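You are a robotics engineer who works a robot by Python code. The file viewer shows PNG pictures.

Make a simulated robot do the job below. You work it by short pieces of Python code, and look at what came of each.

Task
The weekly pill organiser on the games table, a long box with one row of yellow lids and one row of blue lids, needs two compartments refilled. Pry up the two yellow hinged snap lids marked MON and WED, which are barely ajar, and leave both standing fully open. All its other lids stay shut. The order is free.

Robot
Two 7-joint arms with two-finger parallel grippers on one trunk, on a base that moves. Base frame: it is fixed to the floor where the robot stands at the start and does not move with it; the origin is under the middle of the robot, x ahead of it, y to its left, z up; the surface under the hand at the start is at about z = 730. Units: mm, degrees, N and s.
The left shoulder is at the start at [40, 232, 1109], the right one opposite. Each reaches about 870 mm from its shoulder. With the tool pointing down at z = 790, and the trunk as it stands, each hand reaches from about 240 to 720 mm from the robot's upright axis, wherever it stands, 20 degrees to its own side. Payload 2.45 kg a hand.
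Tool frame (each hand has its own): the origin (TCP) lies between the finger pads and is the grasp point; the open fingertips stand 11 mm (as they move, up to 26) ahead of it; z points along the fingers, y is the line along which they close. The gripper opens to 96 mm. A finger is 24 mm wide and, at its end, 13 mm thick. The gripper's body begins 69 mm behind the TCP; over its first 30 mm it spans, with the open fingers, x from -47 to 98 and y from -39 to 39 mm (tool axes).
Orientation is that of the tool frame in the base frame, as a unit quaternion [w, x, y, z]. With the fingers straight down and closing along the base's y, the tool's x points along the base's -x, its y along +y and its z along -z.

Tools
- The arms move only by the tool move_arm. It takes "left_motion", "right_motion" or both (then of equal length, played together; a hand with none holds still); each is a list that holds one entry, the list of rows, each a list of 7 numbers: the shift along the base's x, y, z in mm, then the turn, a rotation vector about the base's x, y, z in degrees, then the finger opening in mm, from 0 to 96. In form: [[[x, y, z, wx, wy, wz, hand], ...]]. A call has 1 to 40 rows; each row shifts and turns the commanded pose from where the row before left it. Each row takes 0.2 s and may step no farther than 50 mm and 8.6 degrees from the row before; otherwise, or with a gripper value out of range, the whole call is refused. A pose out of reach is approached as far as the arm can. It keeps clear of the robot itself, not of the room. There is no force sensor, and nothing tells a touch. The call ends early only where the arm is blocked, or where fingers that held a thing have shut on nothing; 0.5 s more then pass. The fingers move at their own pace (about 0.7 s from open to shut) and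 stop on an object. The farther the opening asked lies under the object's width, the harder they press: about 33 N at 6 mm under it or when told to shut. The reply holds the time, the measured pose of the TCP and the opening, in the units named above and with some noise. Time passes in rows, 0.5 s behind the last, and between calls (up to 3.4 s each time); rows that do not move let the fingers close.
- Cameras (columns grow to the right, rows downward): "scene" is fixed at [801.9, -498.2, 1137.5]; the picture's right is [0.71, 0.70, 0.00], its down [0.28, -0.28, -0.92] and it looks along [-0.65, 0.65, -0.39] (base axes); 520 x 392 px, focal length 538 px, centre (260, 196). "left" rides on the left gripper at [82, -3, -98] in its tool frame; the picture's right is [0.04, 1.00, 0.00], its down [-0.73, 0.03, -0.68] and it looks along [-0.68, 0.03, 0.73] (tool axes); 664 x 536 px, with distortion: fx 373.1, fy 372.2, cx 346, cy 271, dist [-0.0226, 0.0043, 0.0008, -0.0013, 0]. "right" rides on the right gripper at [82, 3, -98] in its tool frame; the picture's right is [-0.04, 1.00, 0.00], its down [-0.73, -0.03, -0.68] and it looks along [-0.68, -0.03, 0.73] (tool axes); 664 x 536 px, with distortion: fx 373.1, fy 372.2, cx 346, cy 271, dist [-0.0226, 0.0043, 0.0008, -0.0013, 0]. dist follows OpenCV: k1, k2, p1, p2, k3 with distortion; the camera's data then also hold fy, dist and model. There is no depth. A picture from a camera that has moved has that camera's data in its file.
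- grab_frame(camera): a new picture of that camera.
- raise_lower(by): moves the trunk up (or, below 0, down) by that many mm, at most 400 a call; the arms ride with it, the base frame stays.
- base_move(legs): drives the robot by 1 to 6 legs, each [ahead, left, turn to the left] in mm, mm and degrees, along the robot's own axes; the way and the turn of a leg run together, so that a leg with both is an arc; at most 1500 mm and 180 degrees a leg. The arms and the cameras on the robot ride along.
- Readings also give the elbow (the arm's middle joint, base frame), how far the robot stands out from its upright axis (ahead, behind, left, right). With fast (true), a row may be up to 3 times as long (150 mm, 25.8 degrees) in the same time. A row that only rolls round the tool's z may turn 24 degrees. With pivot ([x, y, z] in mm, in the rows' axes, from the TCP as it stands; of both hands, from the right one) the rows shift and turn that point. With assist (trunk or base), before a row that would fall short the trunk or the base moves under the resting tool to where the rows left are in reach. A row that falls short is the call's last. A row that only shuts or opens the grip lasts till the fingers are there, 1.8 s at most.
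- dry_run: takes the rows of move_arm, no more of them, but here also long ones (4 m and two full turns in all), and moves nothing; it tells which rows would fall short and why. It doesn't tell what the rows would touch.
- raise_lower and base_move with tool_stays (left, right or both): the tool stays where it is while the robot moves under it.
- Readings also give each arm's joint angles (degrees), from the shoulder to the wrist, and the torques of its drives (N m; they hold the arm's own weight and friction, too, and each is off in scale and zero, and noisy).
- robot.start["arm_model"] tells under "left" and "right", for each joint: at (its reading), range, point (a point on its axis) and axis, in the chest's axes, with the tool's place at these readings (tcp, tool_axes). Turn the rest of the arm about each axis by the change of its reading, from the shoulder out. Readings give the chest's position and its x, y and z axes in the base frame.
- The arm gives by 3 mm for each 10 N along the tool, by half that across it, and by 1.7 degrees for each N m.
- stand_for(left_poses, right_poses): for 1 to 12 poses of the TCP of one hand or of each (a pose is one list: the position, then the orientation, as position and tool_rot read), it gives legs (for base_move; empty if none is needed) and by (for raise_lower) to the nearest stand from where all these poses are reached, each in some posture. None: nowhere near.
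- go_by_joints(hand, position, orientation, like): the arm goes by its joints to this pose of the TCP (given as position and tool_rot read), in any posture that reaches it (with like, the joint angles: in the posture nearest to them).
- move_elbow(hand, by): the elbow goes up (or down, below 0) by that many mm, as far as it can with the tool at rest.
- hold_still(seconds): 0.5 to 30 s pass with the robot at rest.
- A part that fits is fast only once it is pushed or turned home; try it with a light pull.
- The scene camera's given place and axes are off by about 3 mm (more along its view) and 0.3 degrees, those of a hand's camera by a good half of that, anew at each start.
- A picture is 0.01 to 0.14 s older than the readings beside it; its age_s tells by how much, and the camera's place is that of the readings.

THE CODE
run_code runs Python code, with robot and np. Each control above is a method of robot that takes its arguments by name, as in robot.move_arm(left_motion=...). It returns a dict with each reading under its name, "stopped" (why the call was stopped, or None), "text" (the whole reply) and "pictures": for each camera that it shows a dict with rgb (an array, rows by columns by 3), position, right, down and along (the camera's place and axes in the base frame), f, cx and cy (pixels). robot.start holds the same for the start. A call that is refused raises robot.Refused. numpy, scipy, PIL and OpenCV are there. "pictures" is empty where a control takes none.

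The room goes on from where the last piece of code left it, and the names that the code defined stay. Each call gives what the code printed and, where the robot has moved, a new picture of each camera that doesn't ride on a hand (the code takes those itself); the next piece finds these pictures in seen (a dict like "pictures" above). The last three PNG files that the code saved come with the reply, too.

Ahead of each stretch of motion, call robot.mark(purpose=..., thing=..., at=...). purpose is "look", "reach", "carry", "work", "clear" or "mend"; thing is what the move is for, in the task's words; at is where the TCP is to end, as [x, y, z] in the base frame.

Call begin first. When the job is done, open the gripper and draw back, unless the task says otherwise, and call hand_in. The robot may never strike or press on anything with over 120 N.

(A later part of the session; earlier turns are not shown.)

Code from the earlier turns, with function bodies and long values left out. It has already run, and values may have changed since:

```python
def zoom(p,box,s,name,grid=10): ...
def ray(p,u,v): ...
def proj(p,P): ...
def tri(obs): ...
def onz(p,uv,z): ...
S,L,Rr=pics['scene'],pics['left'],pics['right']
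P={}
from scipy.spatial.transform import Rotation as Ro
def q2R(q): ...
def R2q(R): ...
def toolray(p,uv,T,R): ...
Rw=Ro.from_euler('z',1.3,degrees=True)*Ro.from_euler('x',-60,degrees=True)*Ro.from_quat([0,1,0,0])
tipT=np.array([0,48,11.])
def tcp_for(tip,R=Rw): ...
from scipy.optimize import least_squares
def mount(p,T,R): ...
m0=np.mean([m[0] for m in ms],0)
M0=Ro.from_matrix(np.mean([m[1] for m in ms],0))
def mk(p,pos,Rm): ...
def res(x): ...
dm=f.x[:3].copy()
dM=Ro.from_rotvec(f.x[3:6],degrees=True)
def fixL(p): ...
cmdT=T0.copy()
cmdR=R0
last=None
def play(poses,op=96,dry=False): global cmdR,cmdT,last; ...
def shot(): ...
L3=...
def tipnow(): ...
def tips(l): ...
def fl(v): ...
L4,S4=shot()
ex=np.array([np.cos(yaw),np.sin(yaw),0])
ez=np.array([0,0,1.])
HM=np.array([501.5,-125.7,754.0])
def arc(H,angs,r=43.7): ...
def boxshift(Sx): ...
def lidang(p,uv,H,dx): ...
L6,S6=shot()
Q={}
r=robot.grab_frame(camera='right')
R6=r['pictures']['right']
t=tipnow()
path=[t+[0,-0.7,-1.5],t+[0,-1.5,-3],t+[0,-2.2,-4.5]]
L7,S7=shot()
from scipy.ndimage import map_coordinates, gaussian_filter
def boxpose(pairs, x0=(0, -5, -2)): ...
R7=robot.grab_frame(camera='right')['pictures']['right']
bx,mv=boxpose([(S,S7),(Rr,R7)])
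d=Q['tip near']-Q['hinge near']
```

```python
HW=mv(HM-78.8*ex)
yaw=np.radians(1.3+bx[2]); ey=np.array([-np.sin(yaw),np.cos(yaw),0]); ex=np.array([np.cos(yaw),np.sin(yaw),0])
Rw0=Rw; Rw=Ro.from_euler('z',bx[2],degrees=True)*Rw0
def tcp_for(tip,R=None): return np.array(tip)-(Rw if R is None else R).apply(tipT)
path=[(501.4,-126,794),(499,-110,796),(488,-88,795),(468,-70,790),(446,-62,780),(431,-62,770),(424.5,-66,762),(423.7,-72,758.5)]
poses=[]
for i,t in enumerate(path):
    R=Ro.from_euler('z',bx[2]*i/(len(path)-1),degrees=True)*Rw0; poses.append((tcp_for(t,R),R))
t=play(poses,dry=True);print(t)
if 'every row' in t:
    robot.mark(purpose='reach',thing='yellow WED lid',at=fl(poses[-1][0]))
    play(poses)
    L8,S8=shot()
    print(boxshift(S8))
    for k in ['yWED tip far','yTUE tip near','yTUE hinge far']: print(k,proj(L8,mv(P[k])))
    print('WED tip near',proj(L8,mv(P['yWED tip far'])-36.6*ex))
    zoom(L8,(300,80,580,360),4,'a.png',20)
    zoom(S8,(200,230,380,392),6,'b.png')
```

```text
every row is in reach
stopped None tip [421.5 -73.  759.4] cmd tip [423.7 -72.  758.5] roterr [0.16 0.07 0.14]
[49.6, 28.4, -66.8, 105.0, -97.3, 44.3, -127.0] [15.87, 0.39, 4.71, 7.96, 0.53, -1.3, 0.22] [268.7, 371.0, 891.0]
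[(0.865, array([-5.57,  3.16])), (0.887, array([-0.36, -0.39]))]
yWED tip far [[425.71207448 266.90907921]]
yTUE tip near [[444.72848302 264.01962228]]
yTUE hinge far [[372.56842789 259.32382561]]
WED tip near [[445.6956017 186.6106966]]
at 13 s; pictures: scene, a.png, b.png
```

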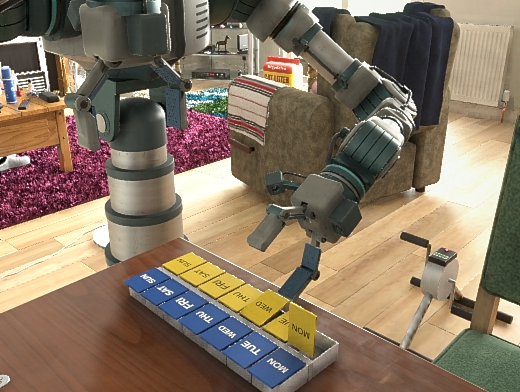

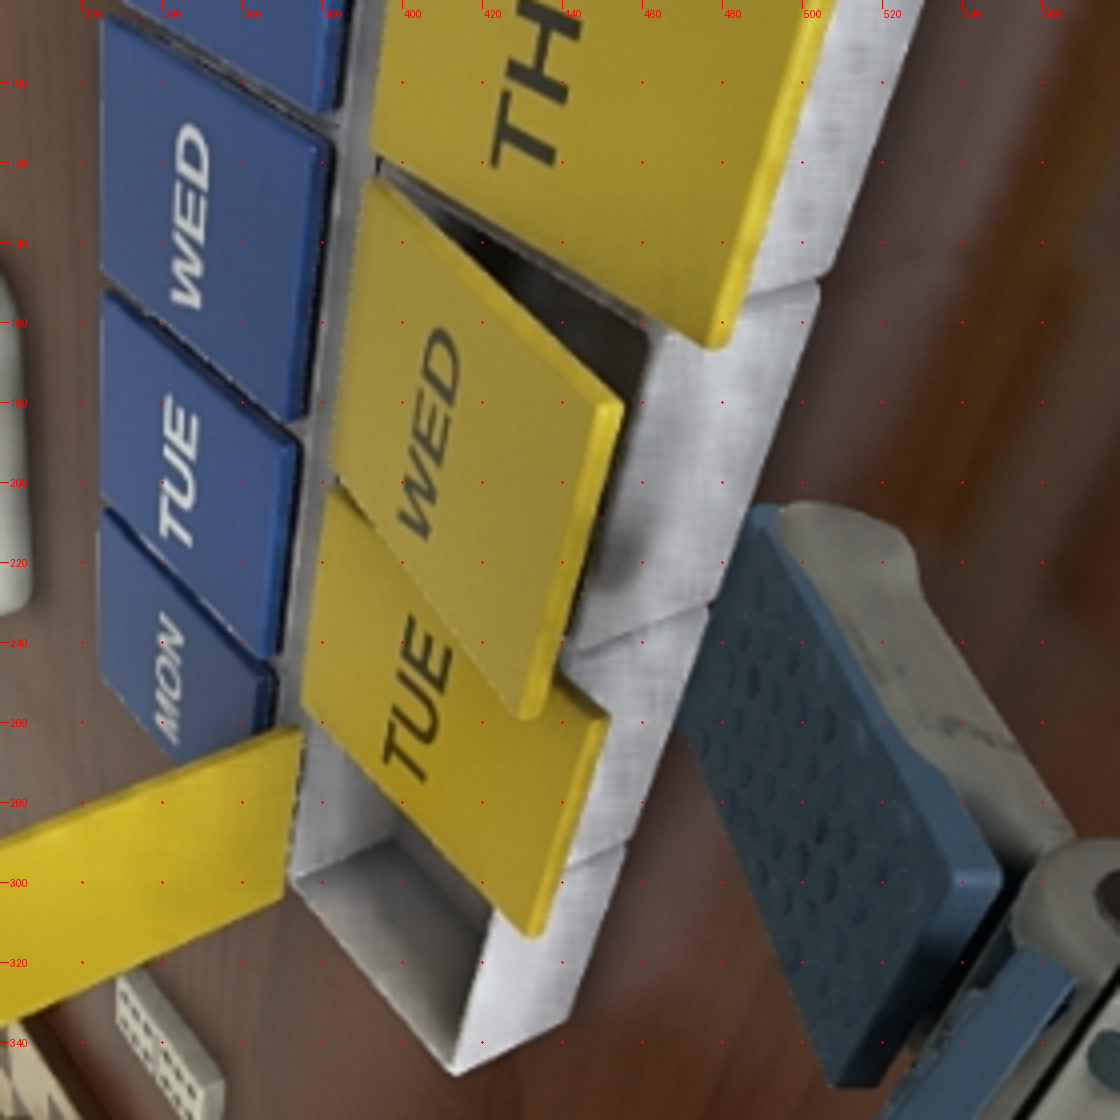

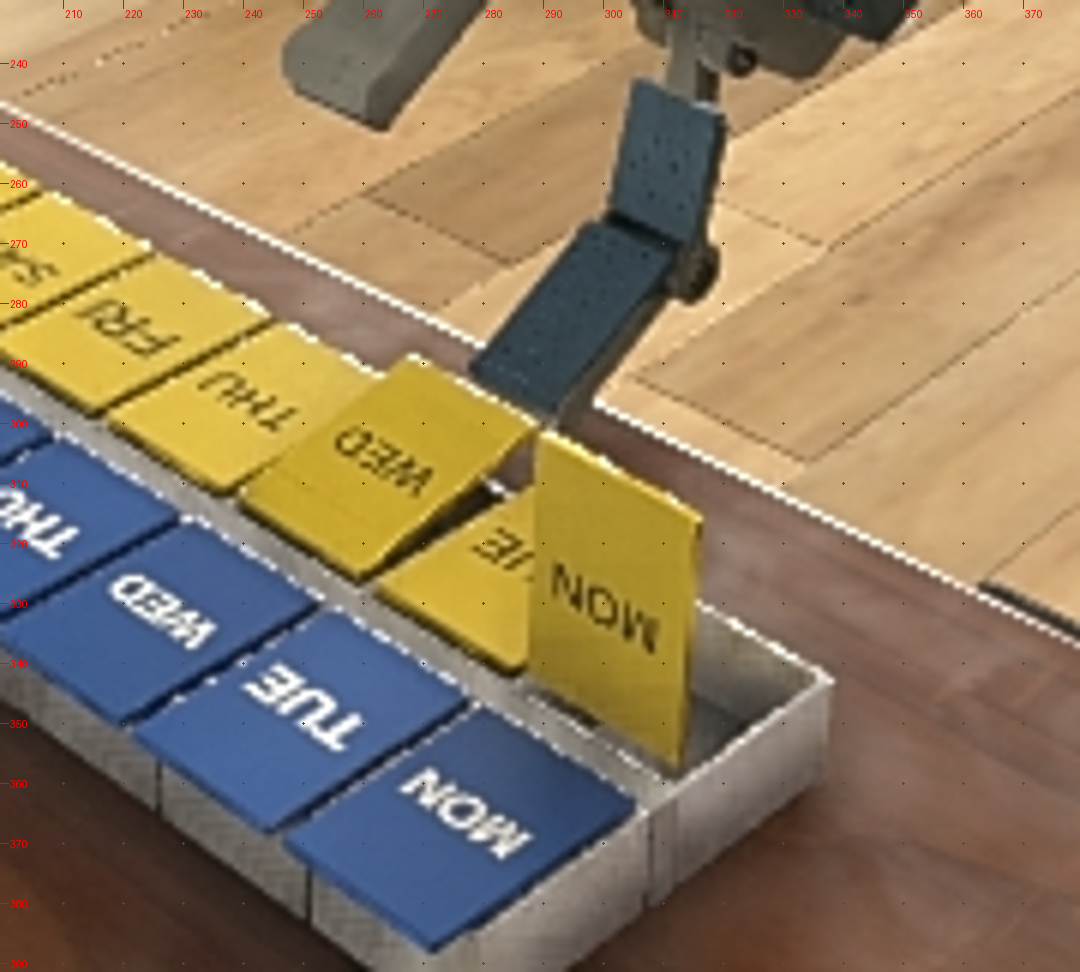

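```python
def lidmodel(a=13.0):
    c,s=np.cos(np.radians(a)),np.sin(np.radians(a)); w=18.2;l=51.3;p=39.4
    return {'tn':(-w,l*c,1.5+l*s),'tf':(w,l*c,1.5+l*s),'hn':(-w,0,1.5),'hf':(w,0,1.5),'prev_tf':(-p+w,l,1.5),'prev_hf':(-p+w,0,1.5),'next_tn':(p-w,l,1.5),'next_tf':(p+w,l,1.5),'next_hf':(p+w,0,1.5)}
def fitH(p,obs,H0,yw):
    M=lidmodel();Rz=Ro.from_euler('z',yw,degrees=True)
    f=least_squares(lambda H:np.concatenate([proj(p,H+Rz.apply(M[k]))[0]-uv for k,uv in obs.items()]),H0)
    return np.round(f.x,1),np.round(f.fun,1)
print('MON L3',fitH(L3,{'tn':(438.7,143.5),'tf':(423,216.8),'hn':(391.3,102.8),'hf':(382.5,166.5),'prev_tf':(461,133),'prev_hf':(392,95.3)},HM,1.3))
print('MON L4',fitH(L4,{'tn':(478,207.5),'tf':(451.5,288),'hn':(410.5,142.5),'hf':(398,215),'prev_tf':(507.5,193),'prev_hf':(412.5,134.5)},HM,1.3))
print('WED L8',fitH(L8,{'tn':(448.7,180),'tf':(428,259),'hn':(391,124),'hf':(382,196),'prev_tf':(475,166.5),'prev_hf':(392,116),'next_tn':(446.5,258.5),'next_tf':(430.5,313.5),'next_hf':(374.5,255)},HW,-0.7))
Tm=np.array(last['left_position']);Rm=q2R(last['left_tool_rot'])
C=Tm+Rm.apply([[12,48,11],[-12,48,11]])
print(C,proj(S8,C),proj(L8,C),HW)
```

```text
MON L3 (array([ 502.5, -129.8,  751.7]), array([-0.9,  0.2, -0.9, -0.5, -0.1, -1. ,  0.9,  0.4,  1.2,  0.4, -0.1,
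        0.4]))
MON L4 (array([ 501.7, -130.1,  751.2]), array([-0.7,  0.5, -0.7, -0.3,  0.4, -0.9,  0.8, -0.5,  0.7,  0.7, -0.4,
        0.1]))
WED L8 (array([ 422.6, -136. ,  750.3]), array([-1.9,  0.2, -0.8,  0.2, -0.6, -0.3, -0.2, -1. ,  0.8,  0.6, -0.8,
        0.9,  2.2, -0.4,  1.5,  0.2,  0.2, -0.8]))
[[409.48861864 -72.88033856 759.38457103]
 [433.4874195  -73.11848828 759.35555178]] [[275.88770638 290.38582545]
 [289.94436257 298.07452   ]] [[478.5726366  206.44861625]
 [461.13797639 259.96905618]] [ 423.16032377 -132.38874151  754.        ]
at 13 s; pictures: none, as the robot has not moved
```

```python
def rigid(p,T,R): return mk(p,T+R.apply(m0+dm),R*dM*M0)
r=robot.grab_frame(camera='left'); print(mount(r['pictures']['left'],Tm,Rm)[0], r.get('left_position'),Tm)
L8r=rigid(L8,cmdT,cmdR)
L4r=rigid(L4,tcp_for((500.5,-82,756.5),Rw0),Rw0)
L3r=rigid(L3,tcp_for((499,-38,778),Rw0),Rw0)
print('MON L3',fitH(L3r,{'tn':(438.7,143.5),'tf':(423,216.8),'hn':(391.3,102.8),'hf':(382.5,166.5),'prev_tf':(461,133),'prev_hf':(392,95.3)},HM,1.3)[0]-HM)
print('MON L4',fitH(L4r,{'tn':(478,207.5),'tf':(451.5,288),'hn':(410.5,142.5),'hf':(398,215),'prev_tf':(507.5,193),'prev_hf':(412.5,134.5)},HM,1.3)[0]-HM)
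print('WED L8',fitH(L8r,{'tn':(448.7,180),'tf':(428,259),'hn':(391,124),'hf':(382,196),'prev_tf':(475,166.5),'prev_hf':(392,116)},HW,-0.7)[0]-HW)
```

```text
[ 81.08038852  -2.85816891 -96.60984146] None [421.4 -87.6 806.4]
MON L3 [ 2.4 -3.1 -1.7]
MON L4 [ 2.9 -3.5 -2.3]
WED L8 [ 0.93967623 -3.11125849 -1.6       ]
at 13 s; pictures: none, as the robot has not moved
```

```python
HW2=HW+[-0.7,0.2,0.4]
ins=[HW2+55*ey+2.8*ez,HW2+48*ey+2.4*ez,HW2+44.5*ey+2.4*ez,HW2+43.7*ey+2.8*ez]
path=ins+arc(HW2,[7,12,18,25,33,42,51,60,68,75,81,85,88,90])
robot.mark(purpose='work',thing='yellow WED lid',at=fl(tcp_for(path[-1])))
play(tips(path))
L9,S9=shot()
R9=robot.grab_frame(camera='right')['pictures']['right']
print(boxshift(S9),boxpose([(S,S9),(Rr,R9)])[0])
zoom(L9,(380,80,660,360),4,'a.png',20)
zoom(S9,(220,260,350,392),8,'b.png')
```

```text
stopped None tip [ 421.1 -132.2  798.5] cmd tip [ 422.5 -132.2  798.1] roterr [0.16 0.01 0.04]
[54.6, 19.9, -67.9, 103.5, -104.0, 46.5, -115.8] [17.51, -1.56, 5.62, 6.84, 0.34, -1.42, 0.1] [297.5, 320.6, 897.3]
[(0.855, array([-6.55,  3.78])), (0.879, array([-0.48, -0.31]))] [ 0.40481487 -4.44687599 -2.35744135]
at 16 s; pictures: scene, a.png, b.png
```

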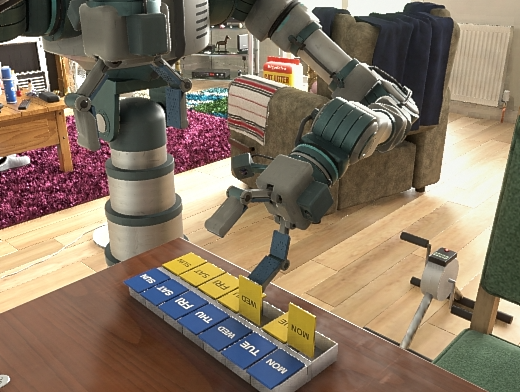

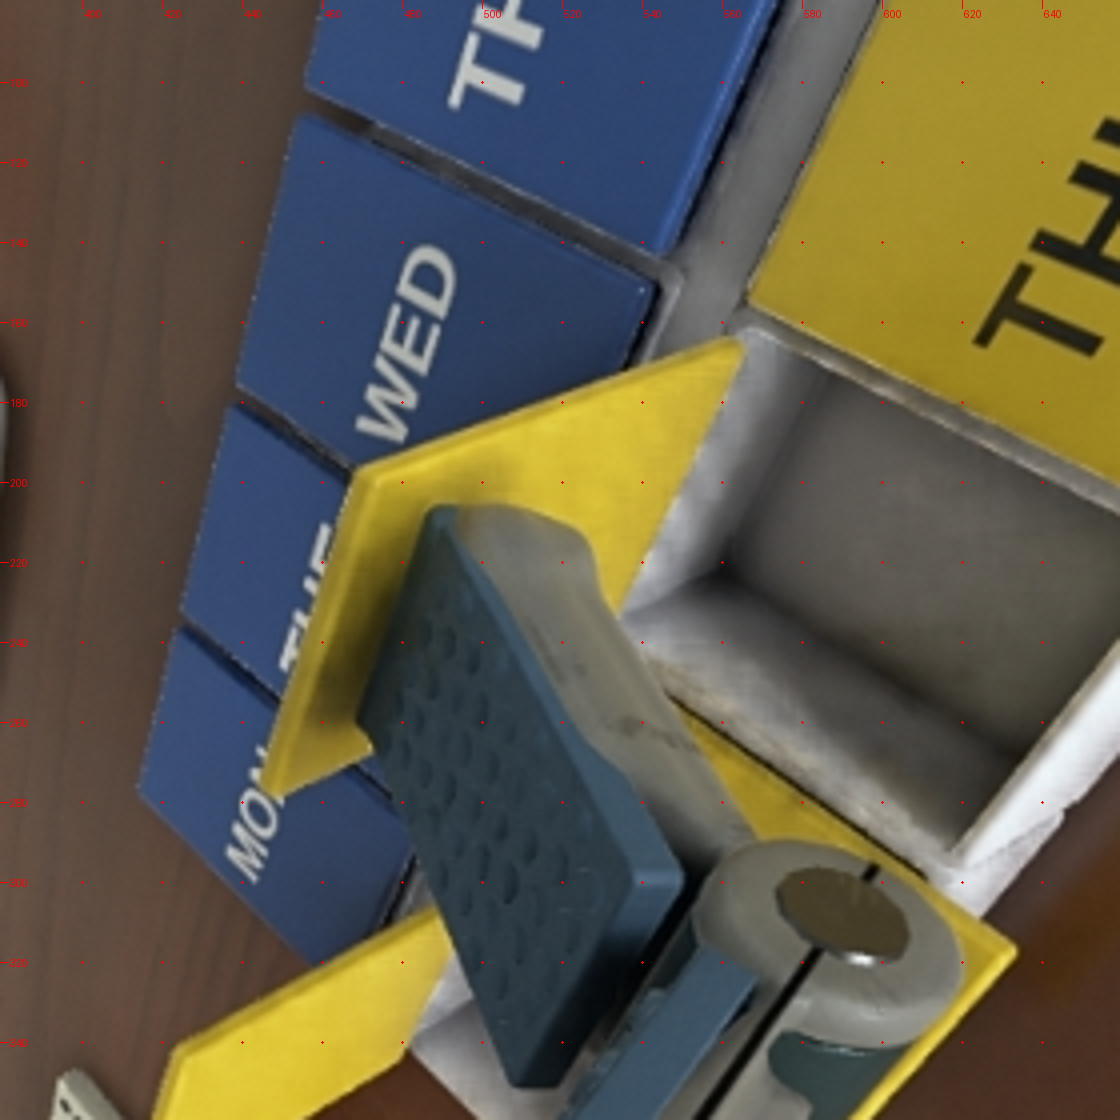

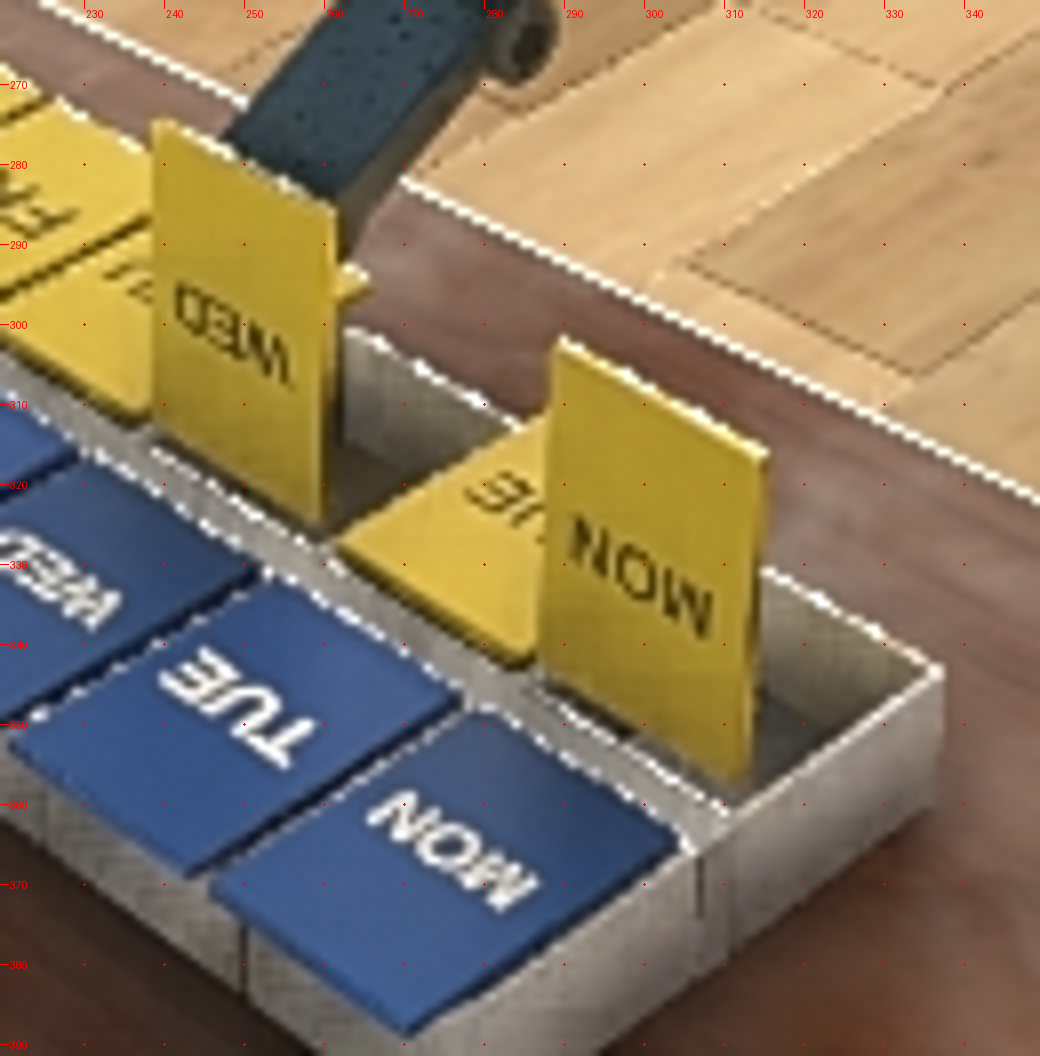

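```python
t=tipnow()
path=[t+d for d in np.array([(0,6,2),(0,24,10),(0,52,28),(0,82,54),(0,104,80),(0,116,96),(0,120,102)],float)]
robot.mark(purpose='clear',thing='yellow WED lid',at=fl(tcp_for(path[-1])))
play(tips(path))
L10,S10=shot()
R10=robot.grab_frame(camera='right')['pictures']['right']
print(boxpose([(S,S10),(Rr,R10)])[0])
zoom(S10,(110,230,360,392),5,'b.png',0)
zoom(R10,(330,0,540,300),4,'a.png',0)
zoom(S10,(220,260,350,392),8,'c.png')
```

```text
stopped None tip [420.2 -13.  901. ] cmd tip [422.5 -12.2 900.1] roterr [ 0.15 -0.09  0.1 ]
[59.9, 37.9, -57.1, 118.5, -87.8, 54.4, -115.6] [15.73, 1.2, 5.75, 3.7, 0.54, -1.46, 0.12] [281.4, 422.6, 955.6]
[ 0.48667576 -4.44395627 -2.35179103]
at 18 s; pictures: scene, b.png, a.png, c.png
```

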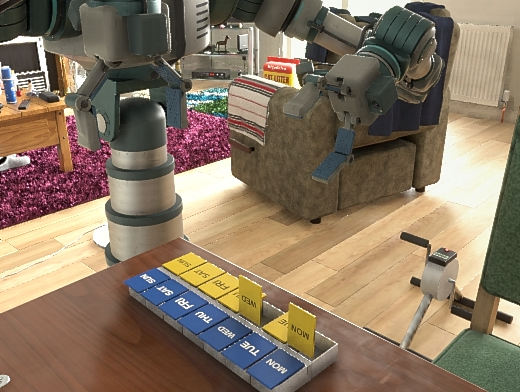

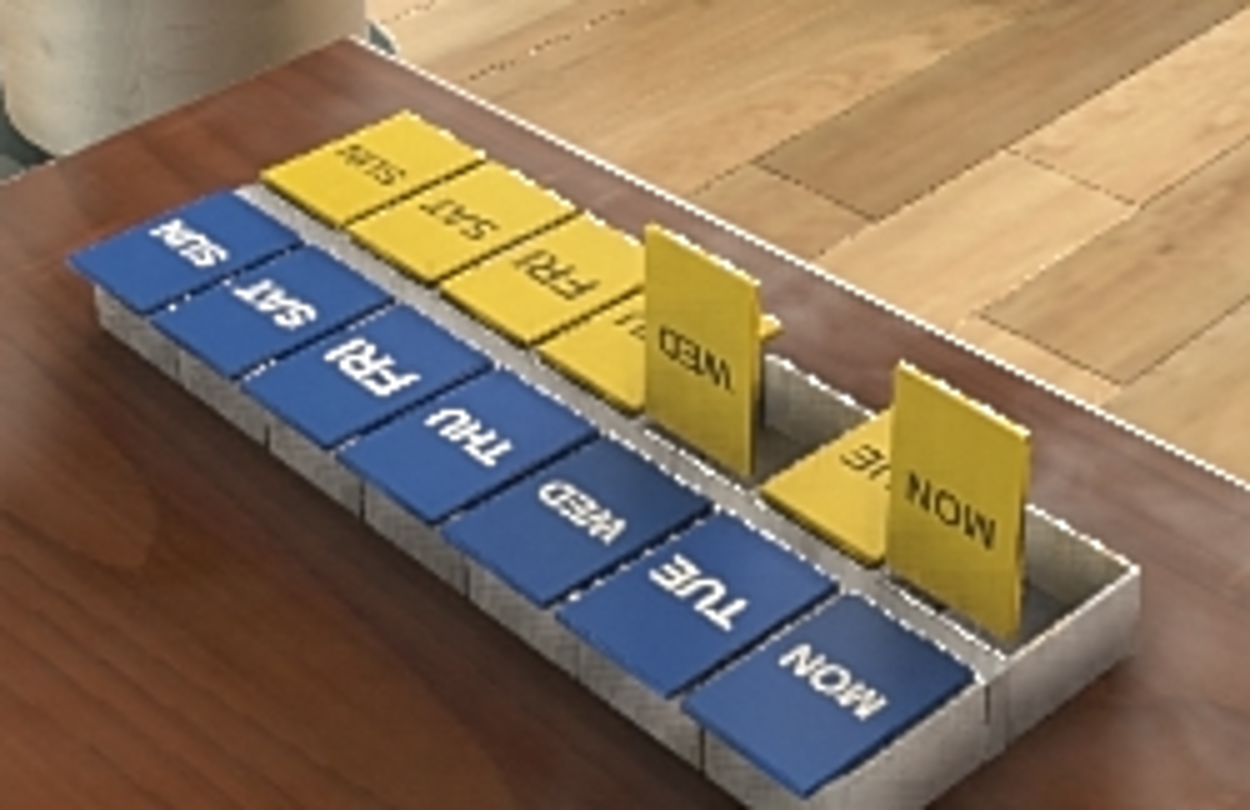

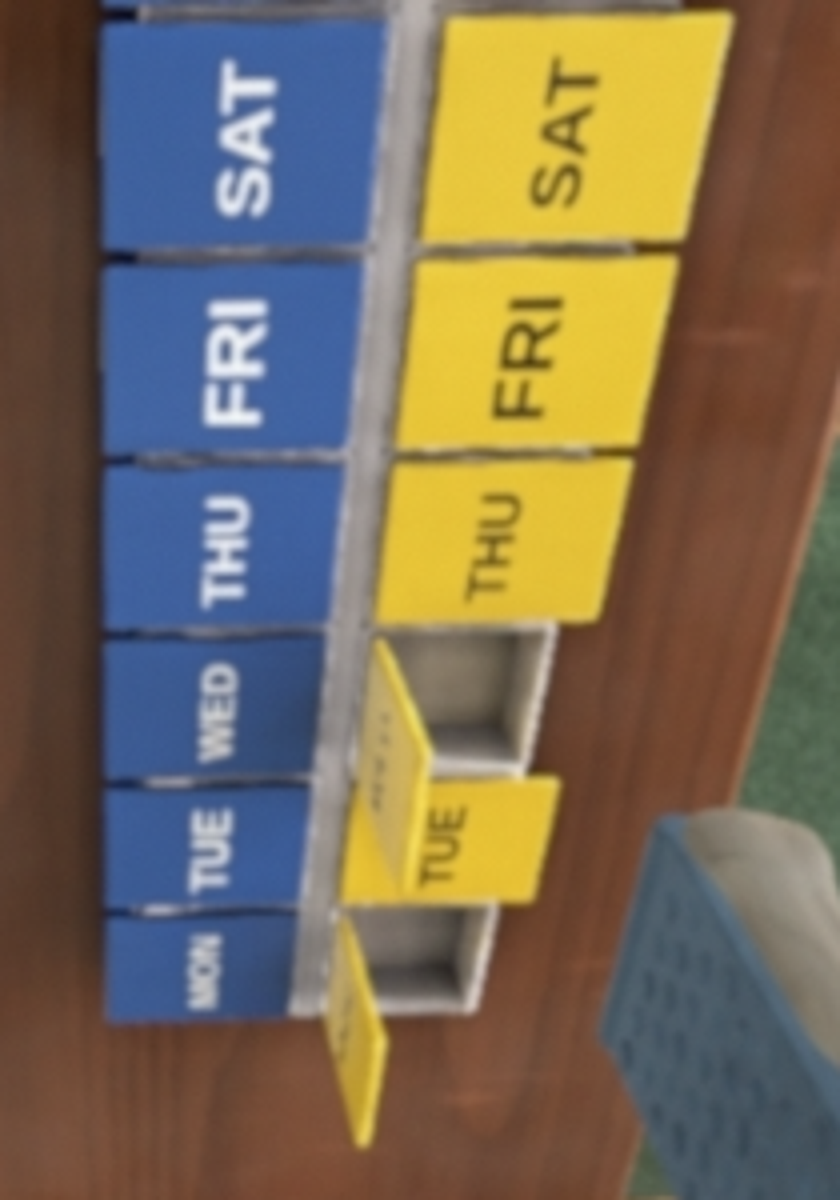

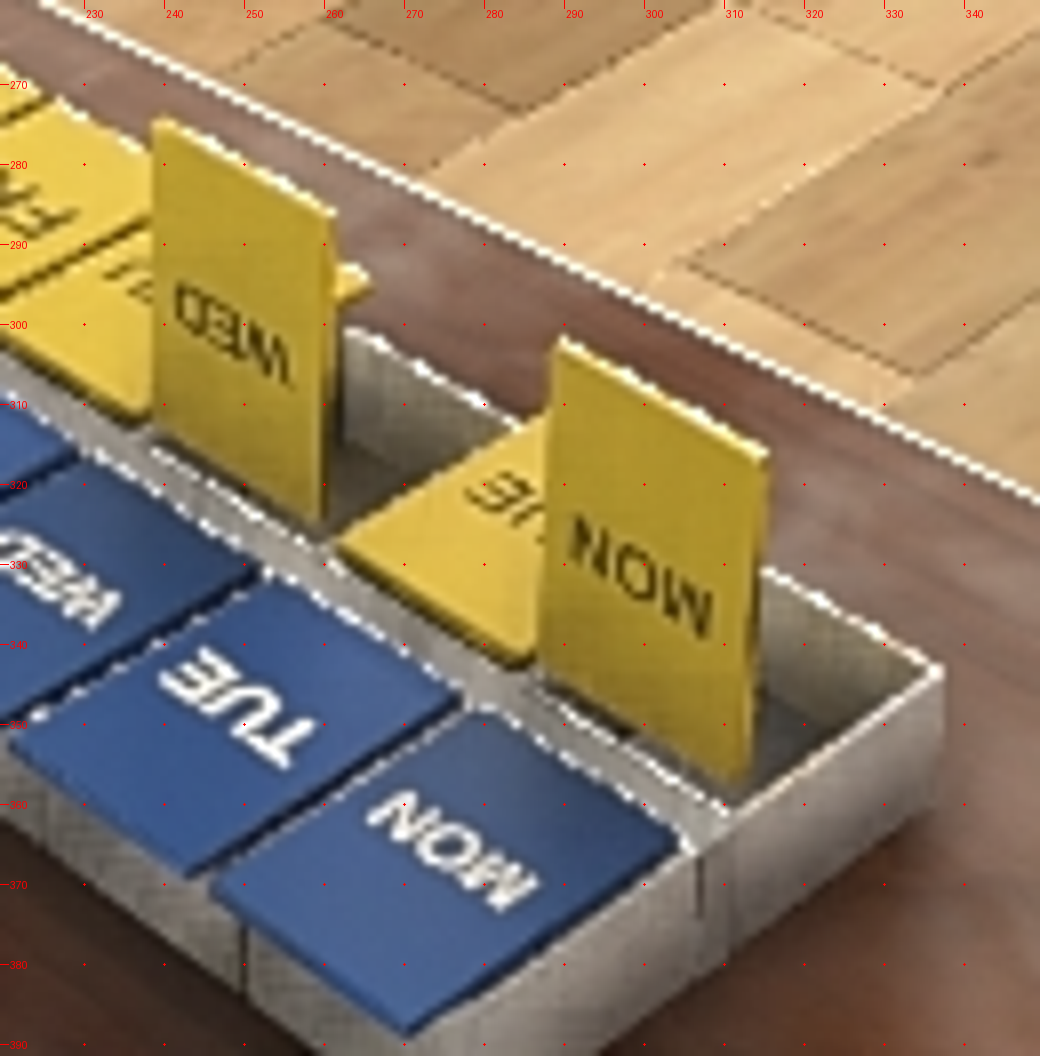

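Request:
hand_in()

```text
Handed in.
```

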